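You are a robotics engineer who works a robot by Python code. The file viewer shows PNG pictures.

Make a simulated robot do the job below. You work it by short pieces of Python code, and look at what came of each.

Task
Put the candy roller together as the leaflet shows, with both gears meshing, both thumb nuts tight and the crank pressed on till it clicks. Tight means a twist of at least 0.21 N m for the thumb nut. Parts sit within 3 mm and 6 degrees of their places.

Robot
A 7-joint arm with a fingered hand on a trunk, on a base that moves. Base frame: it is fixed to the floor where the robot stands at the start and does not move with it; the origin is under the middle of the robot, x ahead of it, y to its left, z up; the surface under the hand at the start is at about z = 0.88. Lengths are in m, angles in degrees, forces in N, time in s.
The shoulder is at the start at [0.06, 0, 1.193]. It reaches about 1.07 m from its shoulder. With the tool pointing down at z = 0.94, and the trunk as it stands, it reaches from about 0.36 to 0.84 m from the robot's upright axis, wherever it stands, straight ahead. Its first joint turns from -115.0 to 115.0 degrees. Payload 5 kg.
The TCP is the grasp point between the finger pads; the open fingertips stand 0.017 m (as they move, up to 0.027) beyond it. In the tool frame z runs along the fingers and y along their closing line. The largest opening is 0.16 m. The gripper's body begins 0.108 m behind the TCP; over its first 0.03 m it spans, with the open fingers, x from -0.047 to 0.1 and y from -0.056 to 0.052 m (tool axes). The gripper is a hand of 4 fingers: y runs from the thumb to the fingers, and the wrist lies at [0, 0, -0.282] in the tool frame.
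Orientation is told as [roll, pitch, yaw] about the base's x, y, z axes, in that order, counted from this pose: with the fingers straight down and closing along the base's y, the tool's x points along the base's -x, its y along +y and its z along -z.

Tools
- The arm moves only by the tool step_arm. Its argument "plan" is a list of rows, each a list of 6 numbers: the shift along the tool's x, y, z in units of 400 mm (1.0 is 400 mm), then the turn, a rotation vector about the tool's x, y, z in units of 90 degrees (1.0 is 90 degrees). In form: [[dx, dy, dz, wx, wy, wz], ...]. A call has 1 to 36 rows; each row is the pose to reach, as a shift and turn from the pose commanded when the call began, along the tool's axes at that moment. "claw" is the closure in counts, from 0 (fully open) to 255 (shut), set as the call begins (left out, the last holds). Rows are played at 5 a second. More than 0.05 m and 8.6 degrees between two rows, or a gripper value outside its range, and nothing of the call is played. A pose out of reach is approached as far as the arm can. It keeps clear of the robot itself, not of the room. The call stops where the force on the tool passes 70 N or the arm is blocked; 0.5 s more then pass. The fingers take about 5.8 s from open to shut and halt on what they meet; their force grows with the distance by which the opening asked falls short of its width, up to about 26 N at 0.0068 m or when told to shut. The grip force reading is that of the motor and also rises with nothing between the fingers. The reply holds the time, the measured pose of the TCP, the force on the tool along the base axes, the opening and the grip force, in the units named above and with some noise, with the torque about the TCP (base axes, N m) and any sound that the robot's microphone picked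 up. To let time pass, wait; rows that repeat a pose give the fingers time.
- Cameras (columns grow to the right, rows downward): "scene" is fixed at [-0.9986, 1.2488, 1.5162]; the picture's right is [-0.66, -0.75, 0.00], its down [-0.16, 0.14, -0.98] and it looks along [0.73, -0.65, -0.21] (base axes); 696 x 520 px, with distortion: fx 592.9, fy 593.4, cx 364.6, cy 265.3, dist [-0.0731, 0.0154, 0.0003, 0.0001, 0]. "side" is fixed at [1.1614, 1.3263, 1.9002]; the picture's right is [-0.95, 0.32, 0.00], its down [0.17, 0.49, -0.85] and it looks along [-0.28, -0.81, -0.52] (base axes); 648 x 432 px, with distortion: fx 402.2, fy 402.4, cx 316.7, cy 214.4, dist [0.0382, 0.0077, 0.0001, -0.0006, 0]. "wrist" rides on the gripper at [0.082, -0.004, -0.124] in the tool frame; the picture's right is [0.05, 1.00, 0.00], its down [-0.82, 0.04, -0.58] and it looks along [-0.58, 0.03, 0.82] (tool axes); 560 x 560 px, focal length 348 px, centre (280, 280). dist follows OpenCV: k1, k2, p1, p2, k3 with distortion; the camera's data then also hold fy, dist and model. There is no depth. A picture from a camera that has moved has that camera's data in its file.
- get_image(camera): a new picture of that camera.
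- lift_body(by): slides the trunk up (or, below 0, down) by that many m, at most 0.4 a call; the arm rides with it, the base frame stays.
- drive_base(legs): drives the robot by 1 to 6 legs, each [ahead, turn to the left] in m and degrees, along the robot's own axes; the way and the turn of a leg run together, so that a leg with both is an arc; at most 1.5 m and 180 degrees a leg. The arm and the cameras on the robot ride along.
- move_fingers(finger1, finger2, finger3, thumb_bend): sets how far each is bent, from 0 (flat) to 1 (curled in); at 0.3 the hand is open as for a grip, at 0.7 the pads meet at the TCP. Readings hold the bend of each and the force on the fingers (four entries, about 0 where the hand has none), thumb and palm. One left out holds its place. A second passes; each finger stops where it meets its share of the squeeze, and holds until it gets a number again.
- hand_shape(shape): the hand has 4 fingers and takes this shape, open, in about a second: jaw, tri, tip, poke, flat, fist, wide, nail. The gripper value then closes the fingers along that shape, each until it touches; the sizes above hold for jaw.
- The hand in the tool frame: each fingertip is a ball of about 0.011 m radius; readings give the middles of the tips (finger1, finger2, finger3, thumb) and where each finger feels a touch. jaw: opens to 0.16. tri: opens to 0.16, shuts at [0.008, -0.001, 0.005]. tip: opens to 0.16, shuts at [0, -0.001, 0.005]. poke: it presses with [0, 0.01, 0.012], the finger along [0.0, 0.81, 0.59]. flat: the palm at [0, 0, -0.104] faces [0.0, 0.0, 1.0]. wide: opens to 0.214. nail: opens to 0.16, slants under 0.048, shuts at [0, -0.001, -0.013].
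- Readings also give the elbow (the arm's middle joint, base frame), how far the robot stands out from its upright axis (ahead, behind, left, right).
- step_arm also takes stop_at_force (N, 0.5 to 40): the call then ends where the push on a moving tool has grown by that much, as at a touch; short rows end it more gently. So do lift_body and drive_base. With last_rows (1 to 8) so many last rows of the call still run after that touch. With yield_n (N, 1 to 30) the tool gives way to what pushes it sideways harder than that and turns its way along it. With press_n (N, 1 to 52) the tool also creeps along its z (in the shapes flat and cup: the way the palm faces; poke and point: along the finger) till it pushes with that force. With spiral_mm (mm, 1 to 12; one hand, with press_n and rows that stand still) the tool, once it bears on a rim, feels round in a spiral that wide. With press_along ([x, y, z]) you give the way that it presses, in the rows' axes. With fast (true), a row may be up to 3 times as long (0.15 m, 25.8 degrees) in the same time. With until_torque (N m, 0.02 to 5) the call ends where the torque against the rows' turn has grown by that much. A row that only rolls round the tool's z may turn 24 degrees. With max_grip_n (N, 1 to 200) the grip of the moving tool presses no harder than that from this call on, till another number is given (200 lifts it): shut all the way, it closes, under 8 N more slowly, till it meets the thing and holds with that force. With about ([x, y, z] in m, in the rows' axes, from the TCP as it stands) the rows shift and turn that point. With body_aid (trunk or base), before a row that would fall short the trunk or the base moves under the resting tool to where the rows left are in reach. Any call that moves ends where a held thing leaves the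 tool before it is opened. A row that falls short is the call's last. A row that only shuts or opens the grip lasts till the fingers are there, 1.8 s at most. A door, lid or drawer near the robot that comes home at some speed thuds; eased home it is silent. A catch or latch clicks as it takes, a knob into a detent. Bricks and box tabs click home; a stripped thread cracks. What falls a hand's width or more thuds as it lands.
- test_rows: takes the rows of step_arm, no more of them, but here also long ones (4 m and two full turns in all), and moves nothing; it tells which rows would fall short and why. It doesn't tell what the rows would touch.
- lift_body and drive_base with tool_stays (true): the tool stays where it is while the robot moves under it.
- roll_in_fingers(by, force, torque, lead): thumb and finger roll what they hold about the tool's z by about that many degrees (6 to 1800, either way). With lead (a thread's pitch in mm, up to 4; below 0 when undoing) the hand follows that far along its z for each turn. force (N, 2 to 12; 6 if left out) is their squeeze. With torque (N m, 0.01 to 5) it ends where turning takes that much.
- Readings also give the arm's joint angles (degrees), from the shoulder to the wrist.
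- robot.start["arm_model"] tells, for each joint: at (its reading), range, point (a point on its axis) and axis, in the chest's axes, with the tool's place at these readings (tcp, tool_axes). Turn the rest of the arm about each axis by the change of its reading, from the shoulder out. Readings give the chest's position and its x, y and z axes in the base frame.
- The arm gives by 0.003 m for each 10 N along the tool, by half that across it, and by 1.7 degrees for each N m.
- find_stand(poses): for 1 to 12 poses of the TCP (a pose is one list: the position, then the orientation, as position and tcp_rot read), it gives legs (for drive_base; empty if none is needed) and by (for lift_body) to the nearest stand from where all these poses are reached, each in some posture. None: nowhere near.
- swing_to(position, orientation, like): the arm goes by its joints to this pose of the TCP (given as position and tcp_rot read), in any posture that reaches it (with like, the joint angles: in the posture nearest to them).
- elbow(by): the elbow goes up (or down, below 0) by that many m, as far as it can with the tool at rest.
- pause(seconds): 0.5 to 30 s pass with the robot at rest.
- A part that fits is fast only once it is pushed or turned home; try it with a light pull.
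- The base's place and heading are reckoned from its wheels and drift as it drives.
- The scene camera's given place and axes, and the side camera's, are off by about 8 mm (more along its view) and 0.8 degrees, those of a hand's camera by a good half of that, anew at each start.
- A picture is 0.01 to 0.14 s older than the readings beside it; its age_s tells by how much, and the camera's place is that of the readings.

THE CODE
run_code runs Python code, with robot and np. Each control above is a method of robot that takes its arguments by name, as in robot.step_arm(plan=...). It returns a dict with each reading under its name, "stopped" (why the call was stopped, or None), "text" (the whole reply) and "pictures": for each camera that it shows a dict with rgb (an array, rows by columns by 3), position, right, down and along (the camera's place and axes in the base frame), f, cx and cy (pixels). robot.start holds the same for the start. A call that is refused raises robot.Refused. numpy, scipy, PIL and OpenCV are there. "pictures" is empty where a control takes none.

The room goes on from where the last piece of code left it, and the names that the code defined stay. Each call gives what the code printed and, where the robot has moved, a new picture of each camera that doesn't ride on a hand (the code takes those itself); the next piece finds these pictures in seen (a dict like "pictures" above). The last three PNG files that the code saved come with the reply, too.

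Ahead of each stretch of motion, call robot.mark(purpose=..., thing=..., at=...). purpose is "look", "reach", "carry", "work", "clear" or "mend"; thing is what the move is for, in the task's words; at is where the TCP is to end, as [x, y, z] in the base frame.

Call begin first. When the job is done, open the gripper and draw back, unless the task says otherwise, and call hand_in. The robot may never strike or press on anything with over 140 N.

Request:
begin()

```text
The code runs in /workdir/runs/start0.
time_s: 0.0
position: [0.4798, 0.3925, 1.2356]
tcp_rot: [0.0, -0.1, 0.0]
ft_force: [0.2, 0.4, -0.5]
ft_torque: [-0.01, -0.01, 0.02]
grip_width: 0.1599
finger_force: 0.0
shape: jaw
bend: [0.3, 0.3, 0.3, 0.3]
finger forces: [0.0, 0.0, 0.0, 0.0, 0.0, 0.0]
fingertips: [[0.0298, 0.0894, 0.007], [-0.0001, 0.0905, 0.0075], [-0.0293, 0.0901, 0.0077], [0.0008, -0.0919, 0.0036]]
joint angles: [-23.4, 23.6, 27.9, 76.9, -41.1, 98.6, -69.4]
elbow: [0.223, 0.0903, 1.5316]
trunk travel left (down, up): [-0.802, 0.188]
robot x, y, heading: [-0.0005, -0.001, 0.2]
stands out: [0.539, 0.302, 0.495, 0.345]
chest position: [-0.0, 0.0007, 1.1919]
chest axes: [[1.0, 0.0, 0.0], [0.0, 1.0, -0.0002], [0.0, 0.0002, 1.0]]
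at 0 s; pictures: scene, side
```

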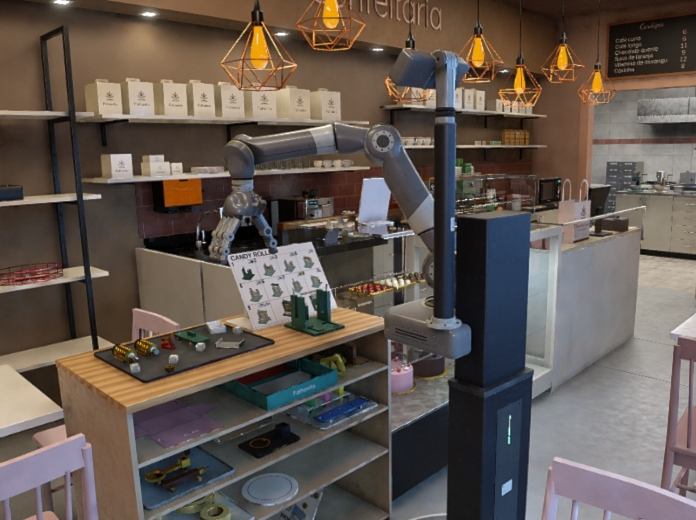

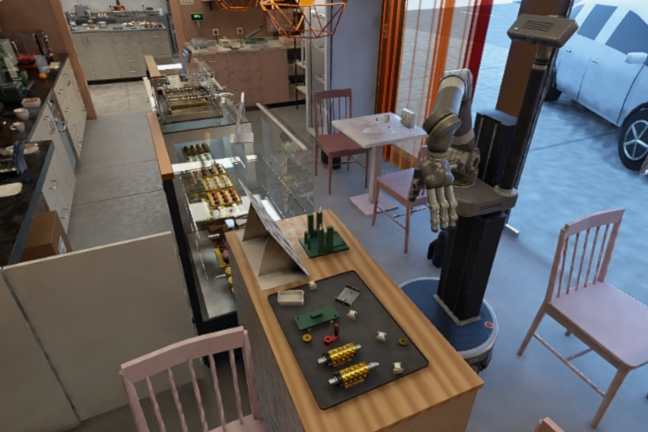

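```python
from PIL import Image
import cv2, json
print(robot.start.keys())
print(robot.start['text'])
print(robot.start['arm_model'])
r=robot.get_image(camera='wrist')
print(r.keys())
p=r['pictures']['wrist']
print({k:v for k,v in p.items() if k!='rgb'})
Image.fromarray(p['rgb']).resize((1120,1120),Image.LANCZOS).save('w0.png')
for c in ['scene','side']:
    q=robot.start['pictures'][c]
    print({k:v for k,v in q.items() if k!='rgb'})
Image.fromarray(robot.start['pictures']['scene']['rgb']).crop((80,220,380,400)).resize((1500,900),Image.LANCZOS).save('s0.png')
Image.fromarray(robot.start['pictures']['side']['rgb']).crop((220,180,460,420)).resize((1200,1200),Image.LANCZOS).save('d0.png')
```

```text
dict_keys(['stopped', 'text', 'time_s', 'position', 'tcp_rot', 'ft_force', 'ft_torque', 'grip_width', 'finger_force', 'shape', 'bend', 'finger forces', 'fingertips', 'joint angles', 'elbow', 'trunk travel left (down, up)', 'robot x, y, heading', 'stands out', 'chest position', 'chest axes', 'pictures', 'arm_model'])
time_s: 0.0
position: [0.4798, 0.3925, 1.2356]
tcp_rot: [0.0, -0.1, 0.0]
ft_force: [0.2, 0.4, -0.5]
ft_torque: [-0.01, -0.01, 0.02]
grip_width: 0.1599
finger_force: 0.0
shape: jaw
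bend: [0.3, 0.3, 0.3, 0.3]
finger forces: [0.0, 0.0, 0.0, 0.0, 0.0, 0.0]
fingertips: [[0.0298, 0.0894, 0.007], [-0.0001, 0.0905, 0.0075], [-0.0293, 0.0901, 0.0077], [0.0008, -0.0919, 0.0036]]
joint angles: [-23.4, 23.6, 27.9, 76.9, -41.1, 98.6, -69.4]
elbow: [0.223, 0.0903, 1.5316]
trunk travel left (down, up): [-0.802, 0.188]
robot x, y, heading: [-0.0005, -0.001, 0.2]
stands out: [0.539, 0.302, 0.495, 0.345]
chest position: [-0.0, 0.0007, 1.1919]
chest axes: [[1.0, 0.0, 0.0], [0.0, 1.0, -0.0002], [0.0, 0.0002, 1.0]]
{'at': [-23.42, 23.62, 27.86, 76.9, -41.1, 98.63, -69.41], 'range': [[-112.0, 112.0], [-18.0, 155.0], [-147.0, 147.0], [2.0, 147.0], [-164.0, 164.0], [-164.0, 164.0], [-172.0, 172.0]], 'point': [[0.06, -0.0002, -0.0999], [0.0599, -0.0002, 0.0001], [0.1026, 0.0182, 0.1064], [0.2242, 0.091, 0.3405], [0.3122, 0.1869, 0.3617], [0.4797, 0.392, 0.3251], [0.4797, 0.3921, 0.2551]], 'axis': [[0.0, 0.0002, -1.0], [-0.3974, 0.9176, 0.0002], [0.3677, 0.1591, 0.9162], [-0.7442, 0.6411, 0.1873], [0.6265, 0.7673, -0.1372], [-0.3042, 0.8108, -0.5], [0.0004, 0.0003, -1.0]], 'slides': [False, False, False, False, False, False, False], 'tcp': [0.4798, 0.3921, 0.0433], 'tool_axes': [[-1.0, 0.0001, -0.0004], [0.0001, 1.0, 0.0003], [0.0004, 0.0003, -1.0]]}
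dict_keys(['stopped', 'text', 'taken', 'pictures'])
{'position': array([0.3974, 0.3889, 1.36  ]), 'right': array([-0.0525,  0.9986, -0.    ]), 'down': array([0.8148, 0.0429, 0.5781]), 'along': array([ 0.5774,  0.0304, -0.8159]), 'f': 347.5, 'cx': 280.0, 'cy': 280.0, 'age_s': 0.08}
{'position': array([-0.9986,  1.2488,  1.5162]), 'right': array([-0.6637, -0.748 ,  0.    ]), 'down': array([-0.1574,  0.1396, -0.9776]), 'along': array([ 0.7312, -0.6489, -0.2104]), 'f': 592.9, 'cx': 364.6, 'cy': 265.3, 'fy': 593.4, 'dist': array([-0.0731,  0.0154,  0.0003,  0.0001,  0.    ]), 'model': 'radial', 'age_s': 0.074}
{'position': array([1.1614, 1.3263, 1.9002]), 'right': array([-0.9459,  0.3243,  0.    ]), 'down': array([ 0.1696,  0.4947, -0.8524]), 'along': array([-0.2765, -0.8063, -0.5229]), 'f': 402.2, 'cx': 316.7, 'cy': 214.4, 'fy': 402.4, 'dist': array([ 0.0382,  0.0077,  0.0001, -0.0006,  0.    ]), 'model': 'radial', 'age_s': 0.089}
at 0 s; pictures: w0.png, s0.png, d0.png
```

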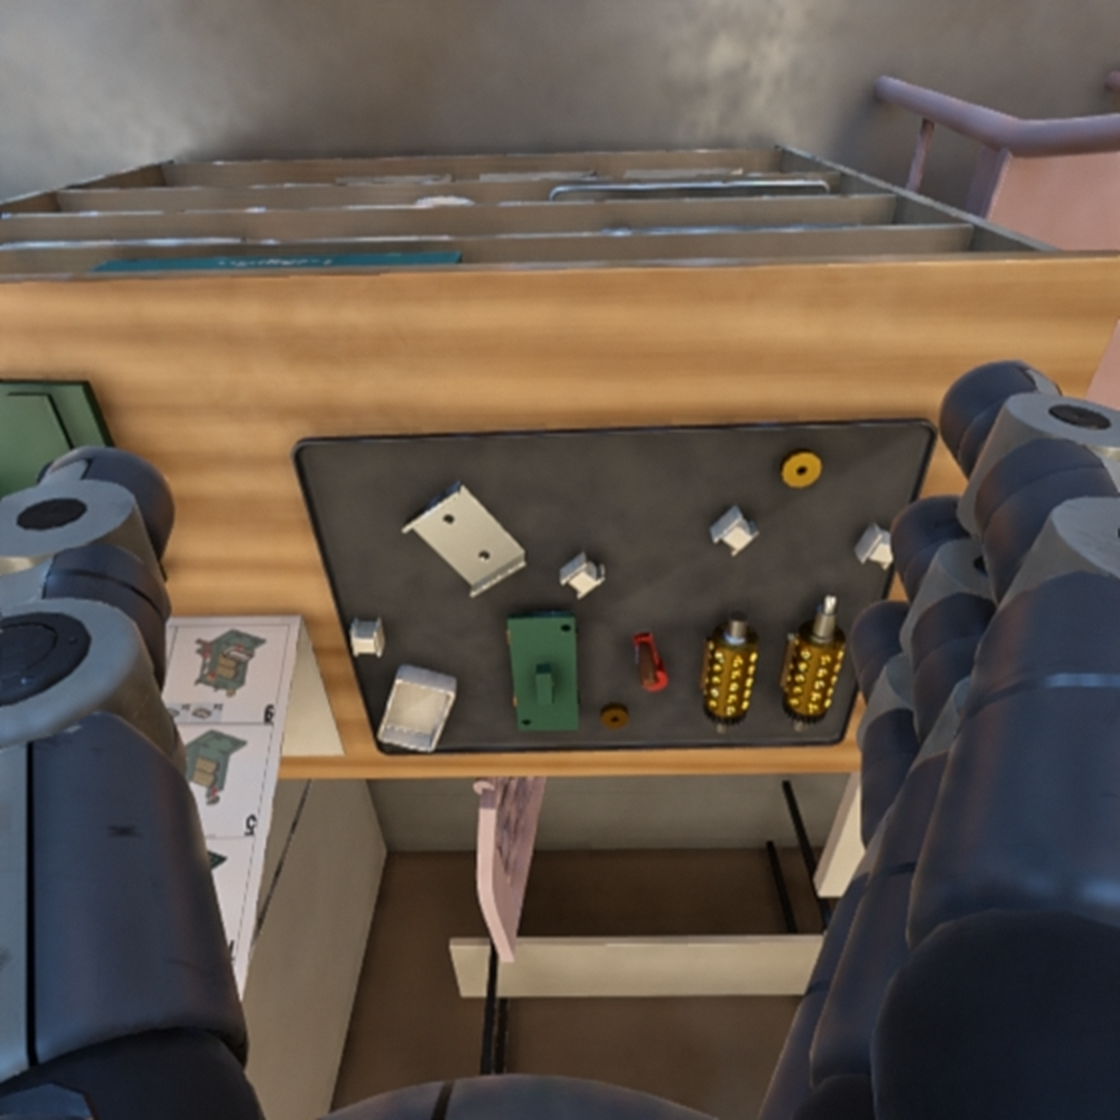

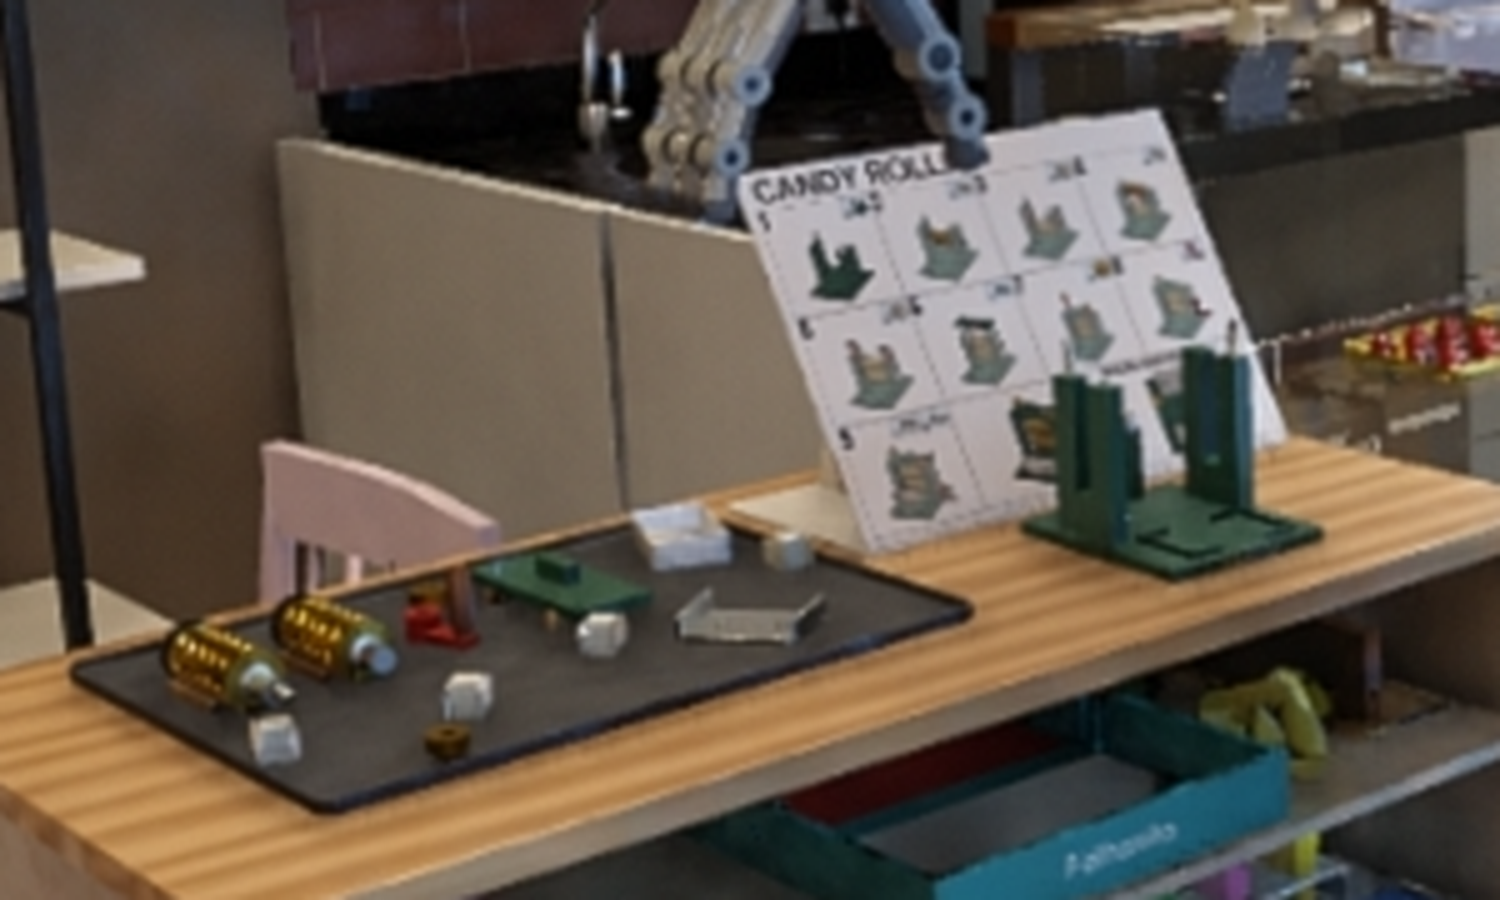

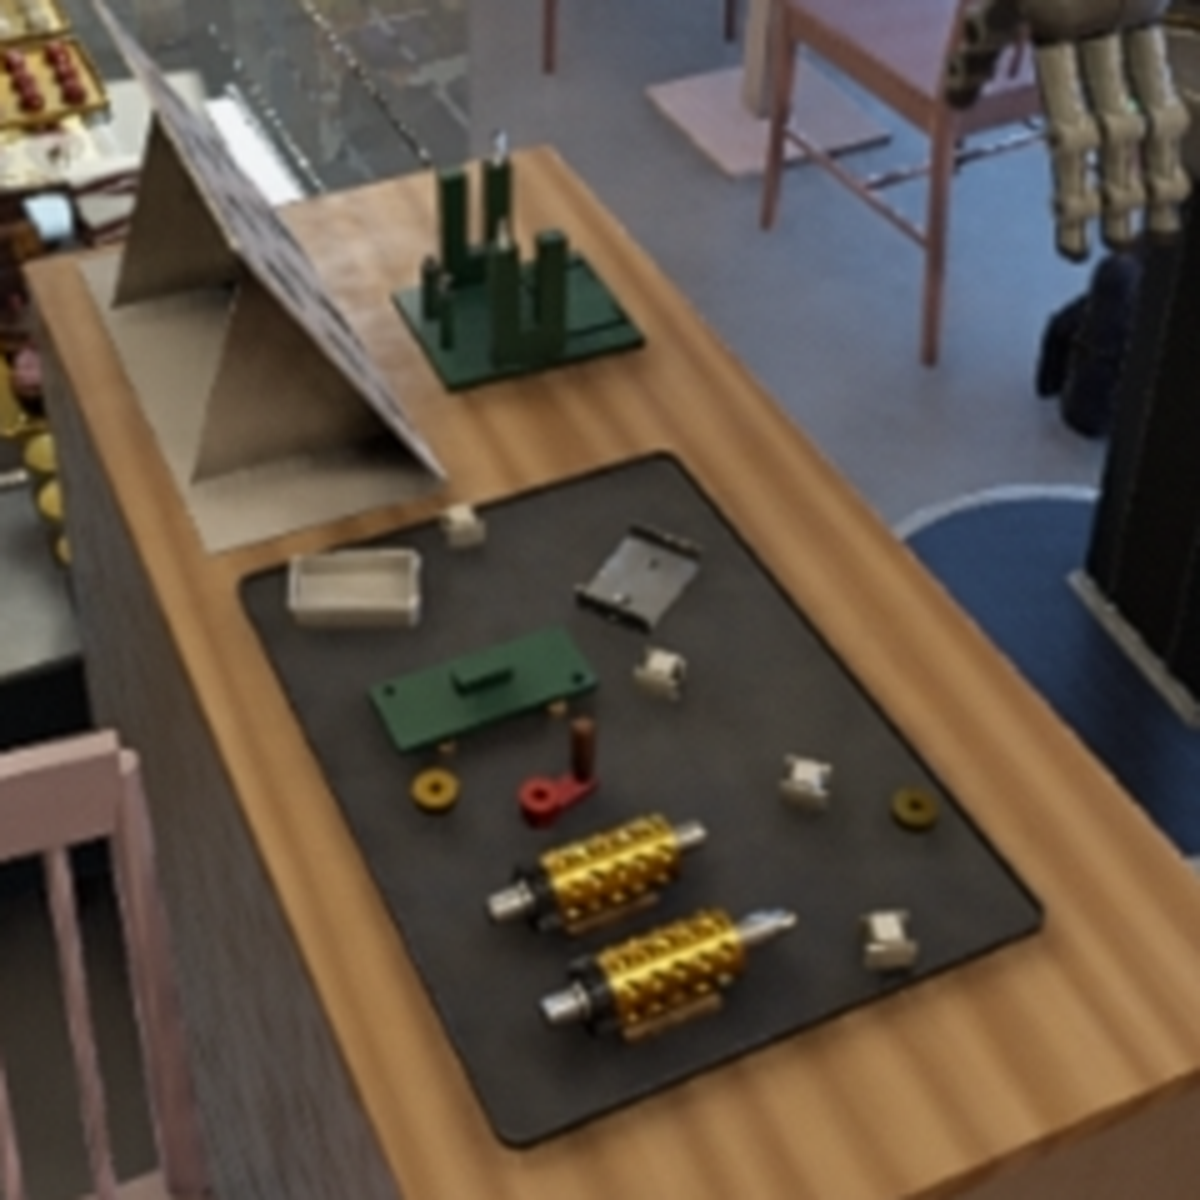

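```python
from scipy.spatial.transform import Rotation as Rot, Slerp
from PIL import ImageDraw
R0=np.diag([-1.,1,-1])
def rpy2R(rpy): return Rot.from_euler('xyz',rpy,degrees=True).as_matrix()@R0
def R2rpy(R): return Rot.from_matrix(R@R0.T).as_euler('xyz',degrees=True)
def camR(p): return np.array([p['right'],p['down'],p['along']],float)
def Kof(p): return np.array([[p['f'],0,p['cx']],[0,p.get('fy',p['f']),p['cy']],[0,0,1.]])
def ray(p,uv):
    d=np.array(p.get('dist',np.zeros(5)),float)
    xy=cv2.undistortPoints(np.array(uv,float).reshape(1,1,2),Kof(p),d).ravel()
    v=camR(p).T@np.array([xy[0],xy[1],1.]); return np.array(p['position'],float),v/np.linalg.norm(v)
def onz(p,uv,z):
    o,v=ray(p,uv); return o+v*(z-o[2])/v[2]
def proj(p,X):
    X=np.atleast_2d(np.array(X,float)); c=(X-p['position'])@camR(p).T
    d=np.array(p.get('dist',np.zeros(5)),float)
    return cv2.projectPoints(c.reshape(-1,1,3),np.zeros(3),np.zeros(3),Kof(p),d)[0].reshape(-1,2)
def tri(obs):
    A=np.zeros((3,3));b=np.zeros(3);rs=[]
    for p,uv in obs:
        o,v=ray(p,uv);M=np.eye(3)-np.outer(v,v);A+=M;b+=M@o;rs.append((o,M))
    X=np.linalg.solve(A,b); return X,[round(float(np.linalg.norm(M@(X-o))),4) for o,M in rs]
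def shot(cam='wrist',n=4):
    ps=[robot.get_image(camera=cam)['pictures'][cam] for i in range(n)]
    p=dict(ps[-1]); p['rgb']=np.clip(np.mean([q['rgb'].astype(float) for q in ps],0)+.5,0,255).astype(np.uint8)
    for k in ['position','right','down','along']: p[k]=np.mean([q[k] for q in ps],0)
    return p
def crop(p,box,s,name,grid=0,gamma=1.0,pts=None,lines=None):
    x0,y0,x1,y1=box
    a=p['rgb']
    if gamma!=1: a=(255*(a/255.)**gamma).astype(np.uint8)
    im=Image.fromarray(a).crop(box).resize((int((x1-x0)*s),int((y1-y0)*s)),Image.BICUBIC)
    d=ImageDraw.Draw(im)
    f=lambda u,v:((u+.5-x0)*s,(v+.5-y0)*s)
    if grid:
        for u in range((x0//grid+1)*grid,x1,grid):
            X=f(u,0)[0]; d.line([(X,0),(X,8)],fill=(255,255,0)); d.text((X+2,8),str(u),fill=(255,255,0))
            for v in range((y0//grid+1)*grid,y1,grid):
                Y=f(0,v)[1]; d.line([(X-2,Y),(X+2,Y)],fill=(0,255,255)); d.line([(X,Y-2),(X,Y+2)],fill=(0,255,255))
        for v in range((y0//grid+1)*grid,y1,grid):
            Y=f(0,v)[1]; d.line([(0,Y),(8,Y)],fill=(255,255,0)); d.text((10,Y-5),str(v),fill=(255,255,0))
    if pts is not None:
        for u,v in proj(p,pts):
            X,Y=f(u,v); d.ellipse([X-3,Y-3,X+3,Y+3],outline=(255,0,255))
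    if lines is not None:
        for L in lines:
            d.line([f(u,v) for u,v in proj(p,L)],fill=(255,0,255))
    im.save(name); return im
np.set_printoptions(precision=4,suppress=True,linewidth=150)
W0=shot('wrist',6);S0=shot('scene',6);D0=shot('side',6)
crop(W0,(140,200,480,390),5,'w0.png',grid=20)
crop(S0,(210,230,360,345),9,'s0.png',grid=10)
crop(D0,(230,185,370,305),9,'d0.png',grid=10)
r=robot.get_image(camera='wrist');print(r['text'],r['taken'])
```

```text
taken
at 0 s; pictures: w0.png, s0.png, d0.png
```

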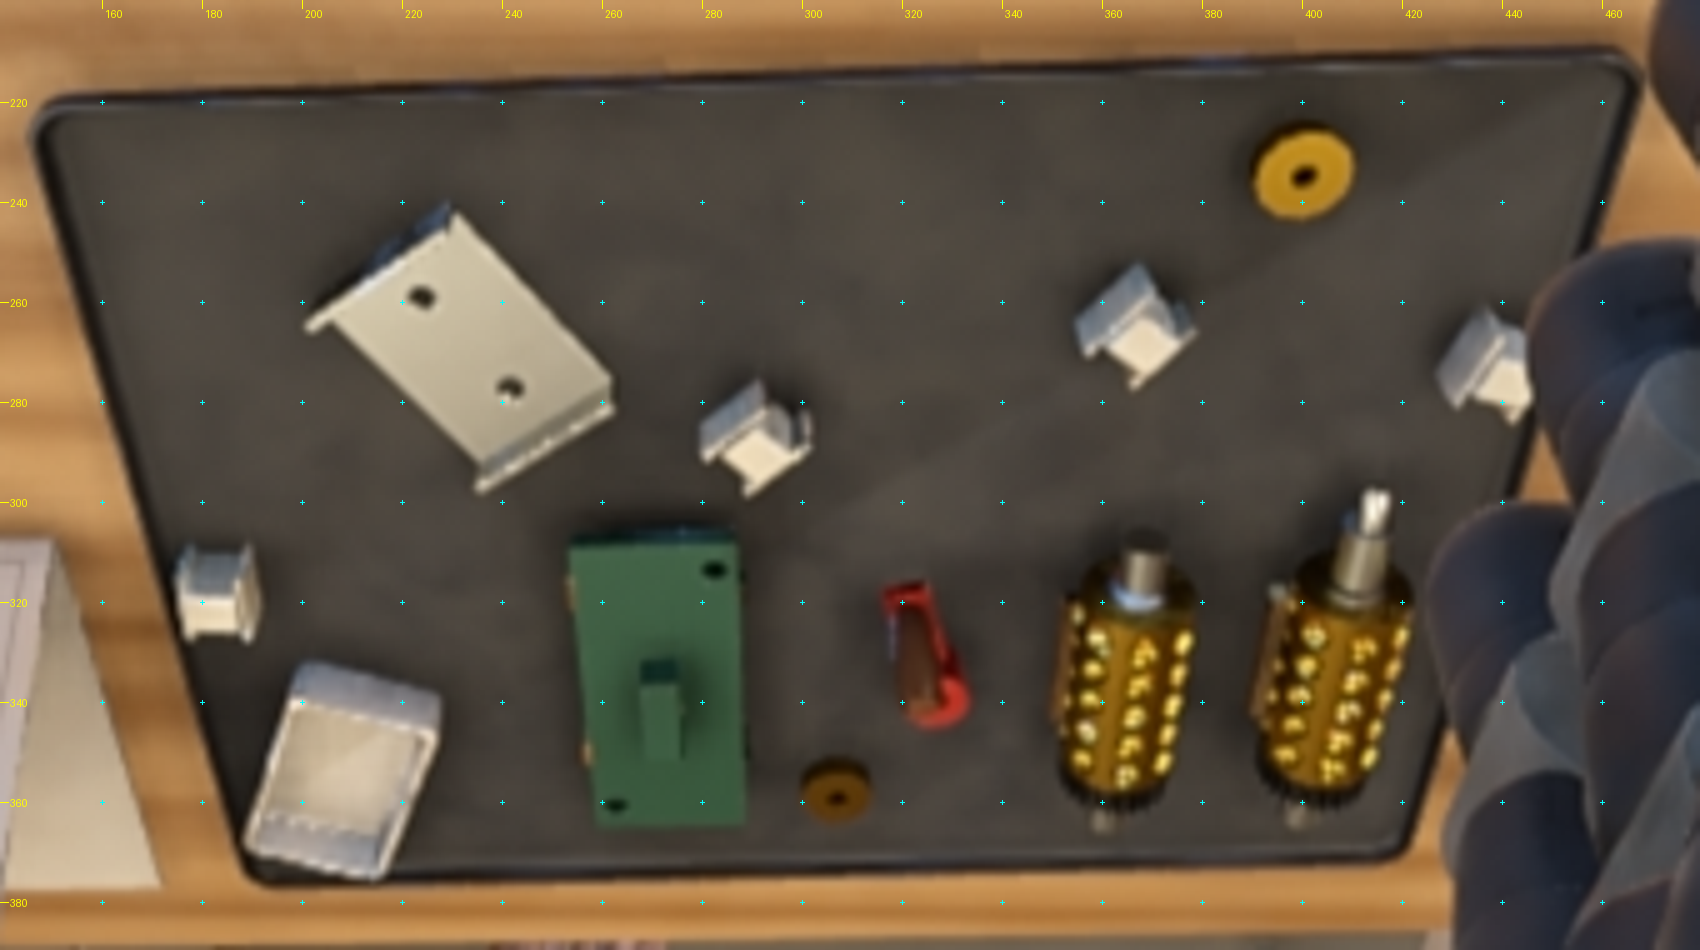

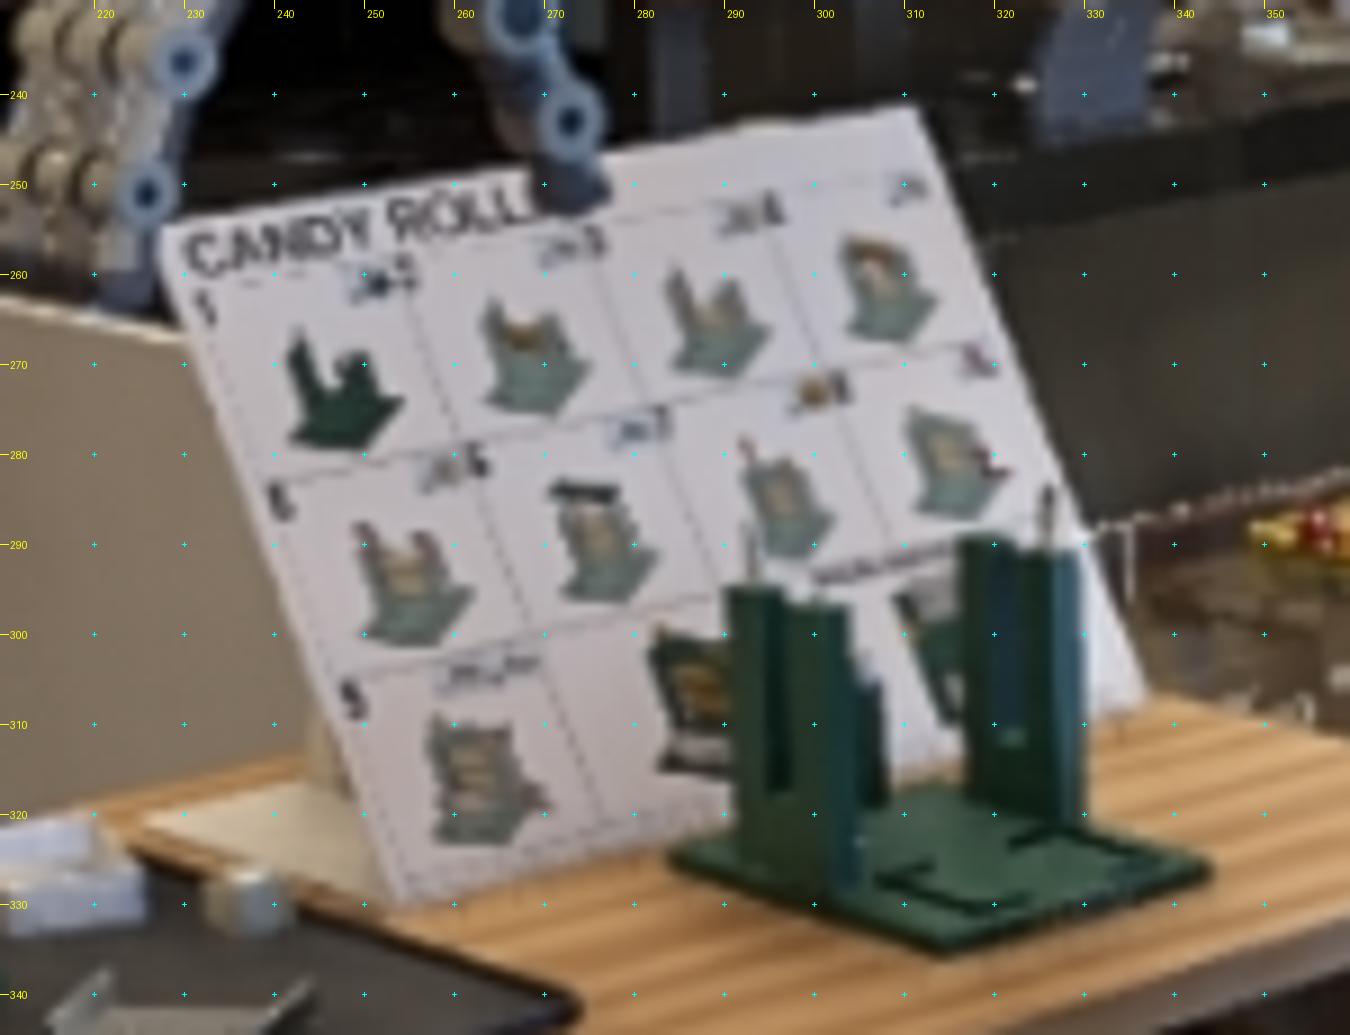

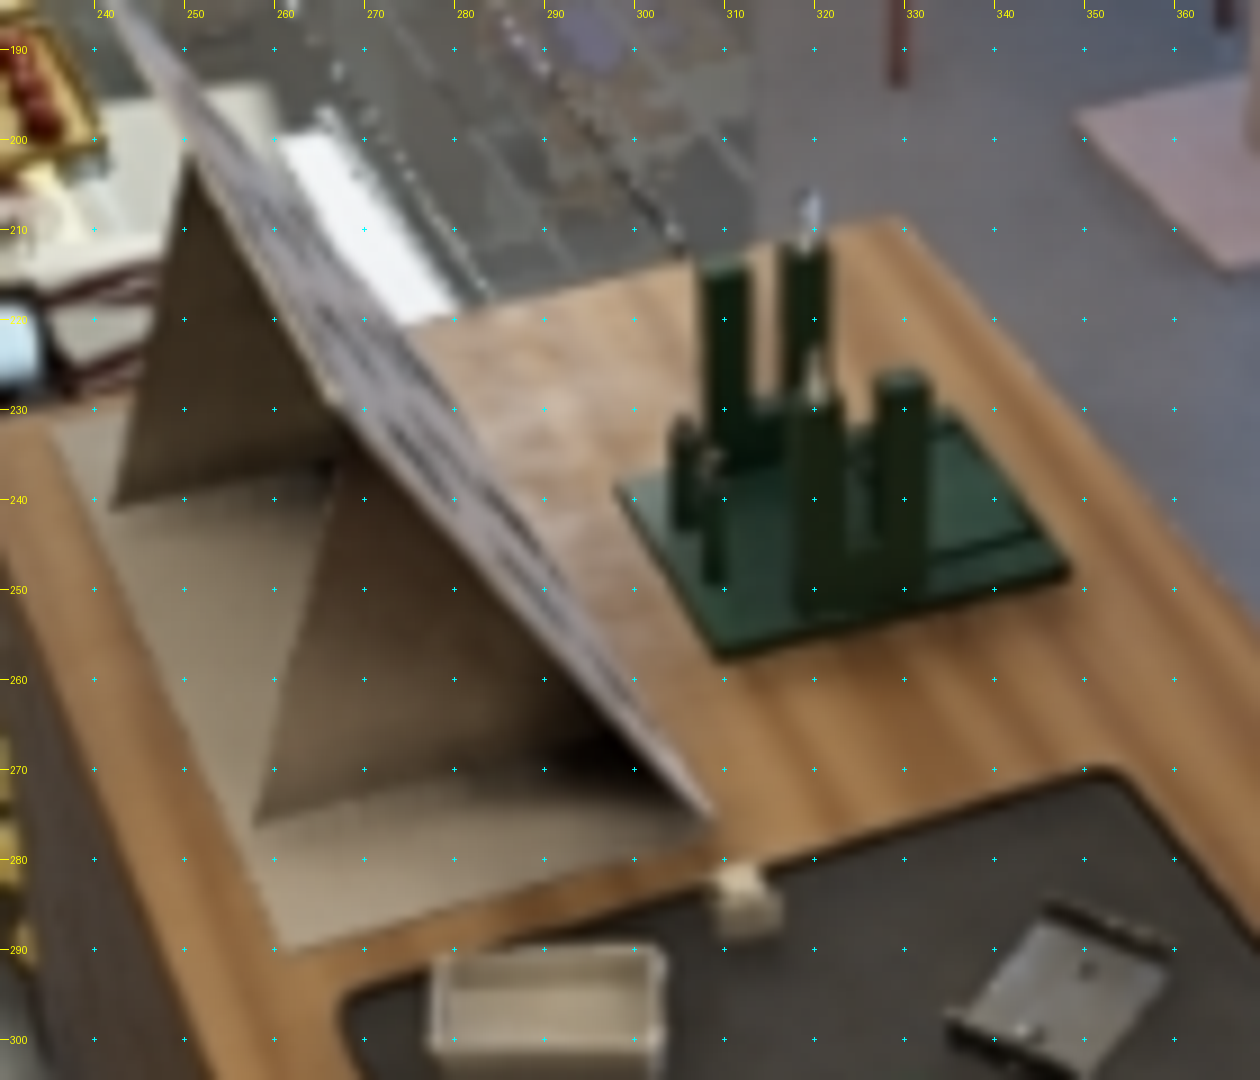

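```python
print('leaf BL',tri([(S0,(254,330.5)),(D0,(308.5,275.5)),(W0,(150,307.5))]))
print('leaf TL',tri([(S0,(226.5,255)),(D0,(266.5,229))]))
print('leaf BR',onz(S0,(337.5,307),0.88))
print('stud near',tri([(S0,(293,288)),(D0,(320,223))]))
print('stud far',tri([(S0,(326,283.5)),(D0,(319.7,206))]))
print('base corner',tri([(S0,(314.5,334)),(D0,(348.5,247.5)),(W0,(43,191))]))
print('base corner',tri([(S0,(284,324)),(D0,(309.5,256.5))]))
print('base corner',tri([(S0,(344,325.5)),(D0,(335,230))]))
for n,uv,z in [('nutA',(400.3,234.6),.895),('nutB',(307,359),.895),('blk1',(183,323),.905),('blk2',(291,291),.905),('blk3',(368,269),.905),('blk4',(442,277),.905),('roll1',(366,340),.91),('roll2',(406,338),.91),('cap',(272,343),.92),('tray',(208,356),.9),('chute',(232,268),.885),('crank',(327,339),.895)]:
    print(n,onz(W0,uv,z))
print(tri([(W0,(400.3,234.6)),(D0,(402.3,340.5)),(S0,(169,366.7))]))
```

```text
leaf BL (array([0.8064, 0.1749, 0.8584]), [0.0294, 0.0205, 0.0168])
leaf TL (array([0.9525, 0.1891, 1.1115]), [0.0241, 0.0241])
leaf BR [ 0.7119 -0.1299  0.88  ]
stud near (array([0.7116, 0.0603, 1.0086]), [0.0231, 0.0231])
stud far (array([ 0.6718, -0.0583,  1.0138]), [0.0235, 0.0235])
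base corner (array([0.5911, 0.061 , 0.8679]), [0.0235, 0.0174, 0.0131])
base corner (array([0.7601, 0.0709, 0.862 ]), [0.0217, 0.0217])
base corner (array([ 0.5911, -0.0753,  0.8658]), [0.0209, 0.0209])
nutA [0.6336 0.5822 0.895 ]
nutB [0.9127 0.4689 0.895 ]
blk1 [0.8209 0.2403 0.905 ]
blk2 [0.7405 0.425  0.905 ]
blk3 [0.691  0.5427 0.905 ]
blk4 [0.7    0.6636 0.905 ]
roll1 [0.8405 0.568  0.91  ]
roll2 [0.8317 0.6389 0.91  ]
cap [0.8468 0.3983 0.92  ]
tray [0.9088 0.2774 0.9   ]
chute [0.7137 0.3269 0.885 ]
crank [0.8565 0.5008 0.895 ]
(array([0.6252, 0.585 , 0.8737]), [0.0173, 0.0178, 0.0224])
at 0 s; pictures: none, as the robot has not moved
```

```python
last=dict(robot.start)
CAMT=np.array([0.082,-0.004,-0.124])
def upd(r,show=True):
    global last
    last=r
    if show: print('t',r['time_s'],'pos',r['position'],'rot',r['tcp_rot'],'F',r['ft_force'],'T',r['ft_torque'],'w',r['grip_width'],'gf',r['finger_force'],'stopped',r['stopped'])
    return r
cmd=[np.array(robot.start['position'],float),rpy2R([0,0,0])]
def resync():
    cmd[0]=np.array(last['position'],float); cmd[1]=rpy2R(last['tcp_rot'])
def rows_of(poses,base=None):
    p0,Rc=base or cmd
    return [list(map(float,np.r_[Rc.T@(p-p0)/0.4, Rot.from_matrix(Rc.T@R).as_rotvec(degrees=True)/90])) for p,R in poses]
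def path(wps,step=0.04,ang=7.5,blend=0.04,start=None,ease=True):
    s0=start or cmd
    P=[np.array(s0[0],float)];Rs=[s0[1]]
    for p,R in wps:
        P.append(np.array(p,float)); Rs.append(Rs[-1] if R is None else (rpy2R(R) if np.ndim(R)==1 else R))
    n=len(P)-1
    sl=Slerp(np.arange(n+1),Rot.from_matrix(np.array(Rs)))
    L=[np.linalg.norm(P[i+1]-P[i]) for i in range(n)]
    us=np.linspace(0,n,200*n+1)
    def lin(u):
        i=min(int(u),n-1); return P[i]+(P[i+1]-P[i])*(u-i)
    pts=[];uu=[]
    for u in us:
        q=lin(u);w=u
        for k in range(1,n):
            a=min(.5,blend/max(L[k-1],1e-9));b=min(.5,blend/max(L[k],1e-9))
            if k-a<u<k+b:
                t=(u-k+a)/(a+b); q=(1-t)**2*lin(k-a)+2*t*(1-t)*P[k]+t*t*lin(k+b); w=(1-t)**2*(k-a)+2*t*(1-t)*k+t*t*(k+b)
        pts.append(q);uu.append(w)
    pts=np.array(pts);uu=np.clip(uu,0,n);rr=sl(uu)
    d=np.linalg.norm(np.diff(pts,axis=0),axis=1)/step; a=np.degrees((rr[:-1].inv()*rr[1:]).magnitude())/ang
    c=np.r_[0,np.cumsum(np.maximum(np.maximum(d,a),1e-9))]
    N=max(1,int(np.ceil(c[-1])))
    w=np.ones(N)
    if ease and N>=2:
        w=np.r_[0.5,np.ones(N-1),0.5] if N<4 else np.r_[0.5,np.ones(N-1),0.6,0.25]
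    cs=np.cumsum(w)/w.sum()*c[-1]
    out=[]
    for x in cs:
        out.append((np.array([np.interp(x,c,pts[:,j]) for j in range(3)]),sl(np.clip(np.interp(x,c,uu),0,n)).as_matrix()))
    out[-1]=(P[-1],Rs[-1])
    return out
def play(poses,show=True,**kw):
    assert len(poses)<=36,len(poses)
    r=robot.step_arm(plan=rows_of(poses),**kw); upd(r,show)
    if r['stopped'] or any(k in kw for k in('press_n','yield_n')) or np.linalg.norm(np.array(r['position'])-poses[-1][0])>0.004:
        if show: print(r['text'].split('time_s')[0])
        resync()
    else: cmd[0],cmd[1]=poses[-1][0].copy(),poses[-1][1].copy()
    return r
def move(wps,step=0.04,ang=7.5,blend=0.04,hold=0,**kw):
    ps=path(wps,step,ang,blend); ps+= [ps[-1]]*hold
    return play(ps,**kw)
def test(wps,**kw):
    ps=path(wps,**kw)
    while len(ps)>36: ps=ps[1::2]+[ps[-1]]
    r=robot.test_rows(plan=rows_of(ps)); print(r['text']); return r
R=rpy2R([0,-14,0]); print(R)
pos=np.array([0.61,-0.015,1.225])-R@CAMT; print(pos)
t=test([(pos,R)])
```

```text
[[-0.9703  0.      0.2419]
 [ 0.      1.      0.    ]
 [-0.2419  0.     -0.9703]]
[ 0.7196 -0.011   1.1245]
every row is in reach
fingertips at the last pose, as now bent (base frame): [[0.692, 0.079, 1.111], [0.721, 0.079, 1.118], [0.75, 0.079, 1.125], [0.721, -0.103, 1.121]]
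at 0 s; pictures: scene, side
```

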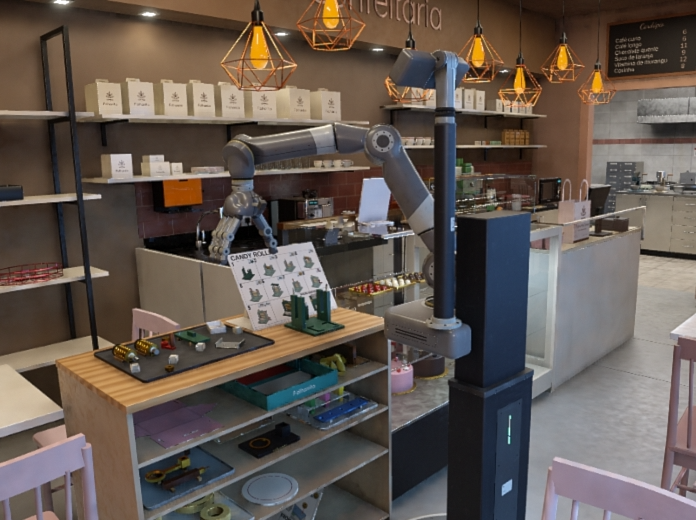

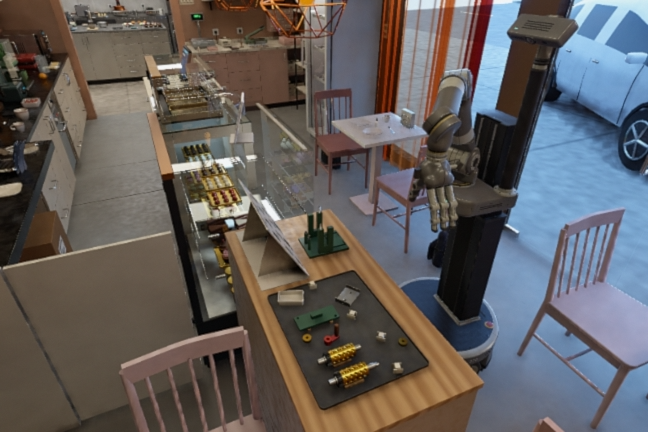

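```python
robot.mark(purpose='look',thing='leaflet',at=list(map(float,pos)))
r=move([(pos,R)]); print(r['text'])
W1=shot('wrist',6)
crop(W1,(0,0,560,560),3,'w1.png')
```

```text
t 3.5 pos [0.7193, -0.0116, 1.1244] rot [-0.1, -13.9, 0.2] F [0.4, 0.3, -0.4] T [-0.01, -0.02, 0.02] w 0.1599 gf 0.1 stopped None
time_s: 3.5
position: [0.7193, -0.0116, 1.1244]
tcp_rot: [-0.1, -13.9, 0.2]
ft_force: [0.4, 0.3, -0.4]
ft_torque: [-0.01, -0.02, 0.02]
grip_width: 0.1599
finger_force: 0.1
shape: jaw
bend: [0.3, 0.3, 0.3, 0.3]
finger forces: [0.0, 0.0, 0.0, 0.1, 0.0, 0.0]
fingertips: [[0.0301, 0.0895, 0.0054], [-0.0002, 0.0897, 0.0061], [-0.0302, 0.0901, 0.0061], [0.0008, -0.0919, 0.0036]]
joint angles: [13.2, 28.6, 16.9, 85.6, -27.2, 62.4, -101.1]
elbow: [0.2733, -0.0378, 1.5152]
joints allow a turn about the tool's z of: [360.0, -80.0]
trunk travel left (down, up): [-0.802, 0.188]
robot x, y, heading: [-0.0005, -0.001, 0.2]
stands out: [0.763, 0.302, 0.345, 0.345]
chest position: [-0.0001, 0.0006, 1.1919]
chest axes: [[1.0, 0.0, 0.0], [0.0, 1.0, -0.0001], [0.0, 0.0001, 1.0]]
at 4 s; pictures: scene, side, w1.png
```

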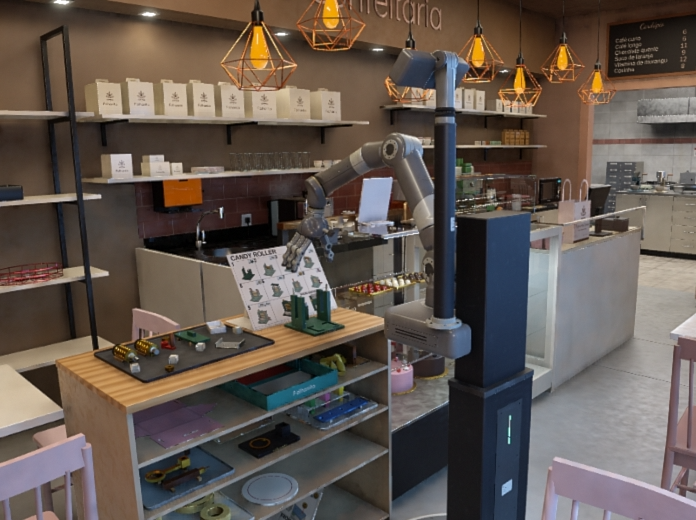

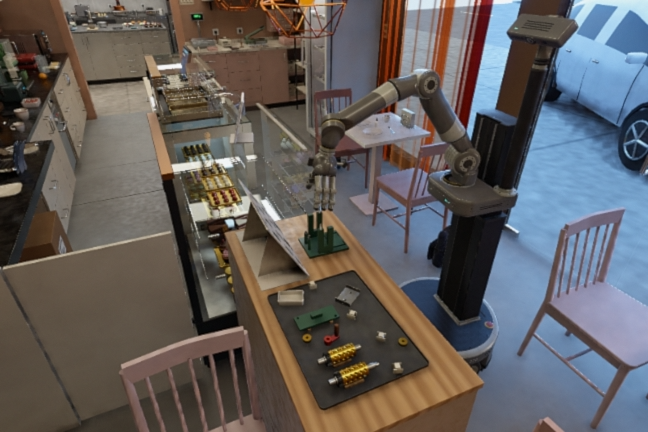

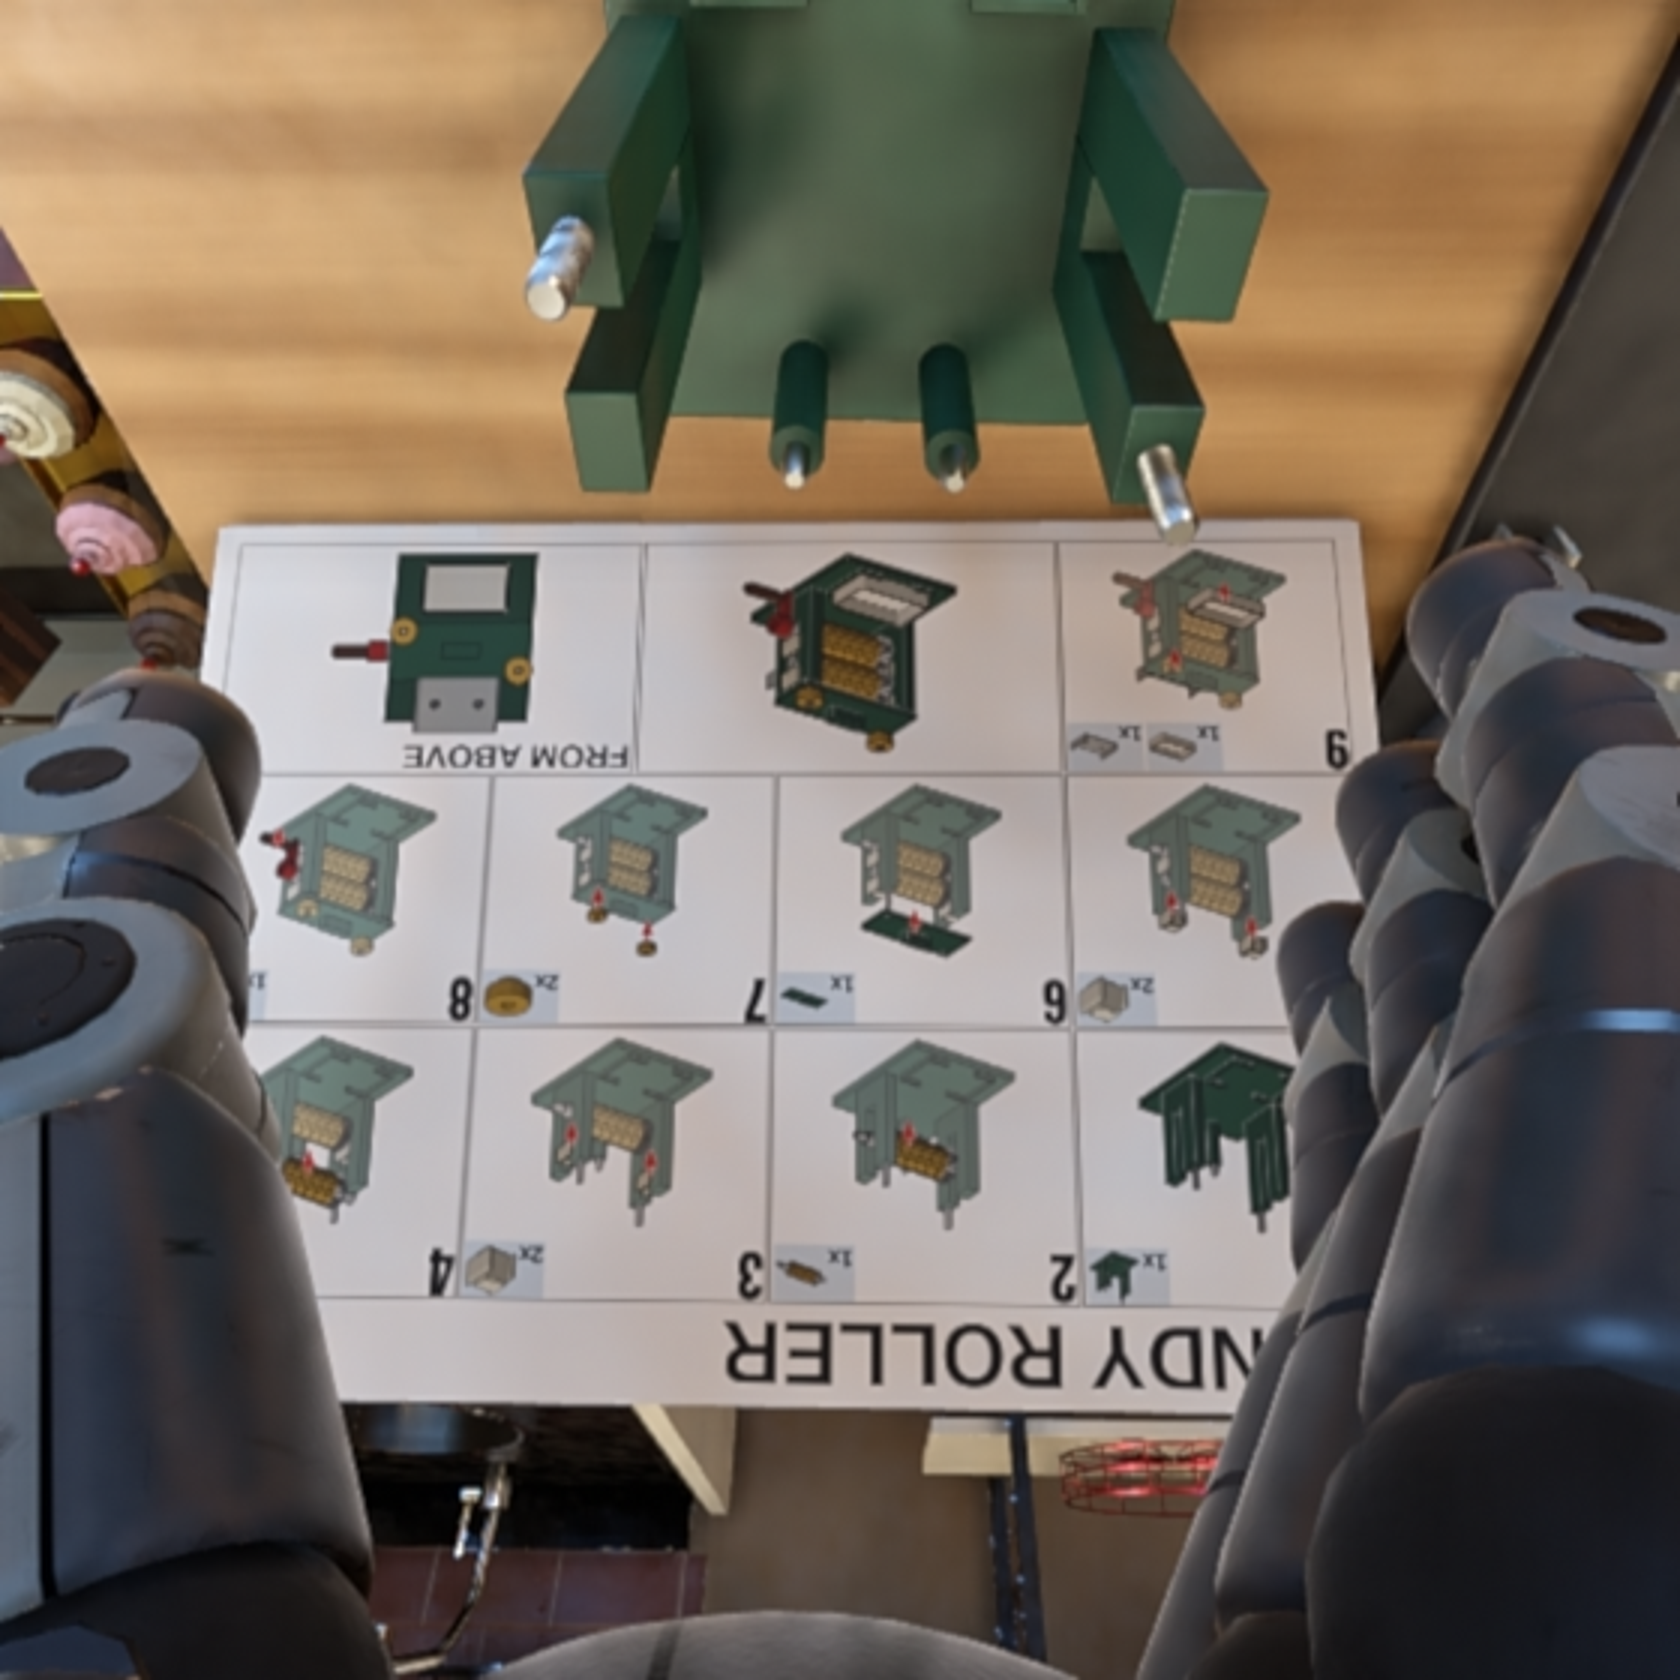

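```python
W1=shot('wrist',16)
def sharp(a,s=1.0,k=1.2):
    a=a.astype(np.float32); return np.clip(a+k*(a-cv2.GaussianBlur(a,(0,0),s)),0,255).astype(np.uint8)
im=Image.fromarray(sharp(W1['rgb']))
im.crop((80,338,440,438)).rotate(180).resize((1980,550),Image.LANCZOS).save('a.png')
im.crop((80,255,440,345)).rotate(180).resize((1980,495),Image.LANCZOS).save('b.png')
im.crop((100,175,440,262)).rotate(180).resize((1980,506),Image.LANCZOS).save('c.png')
```

```text
at 4 s; pictures: a.png, b.png, c.png
```

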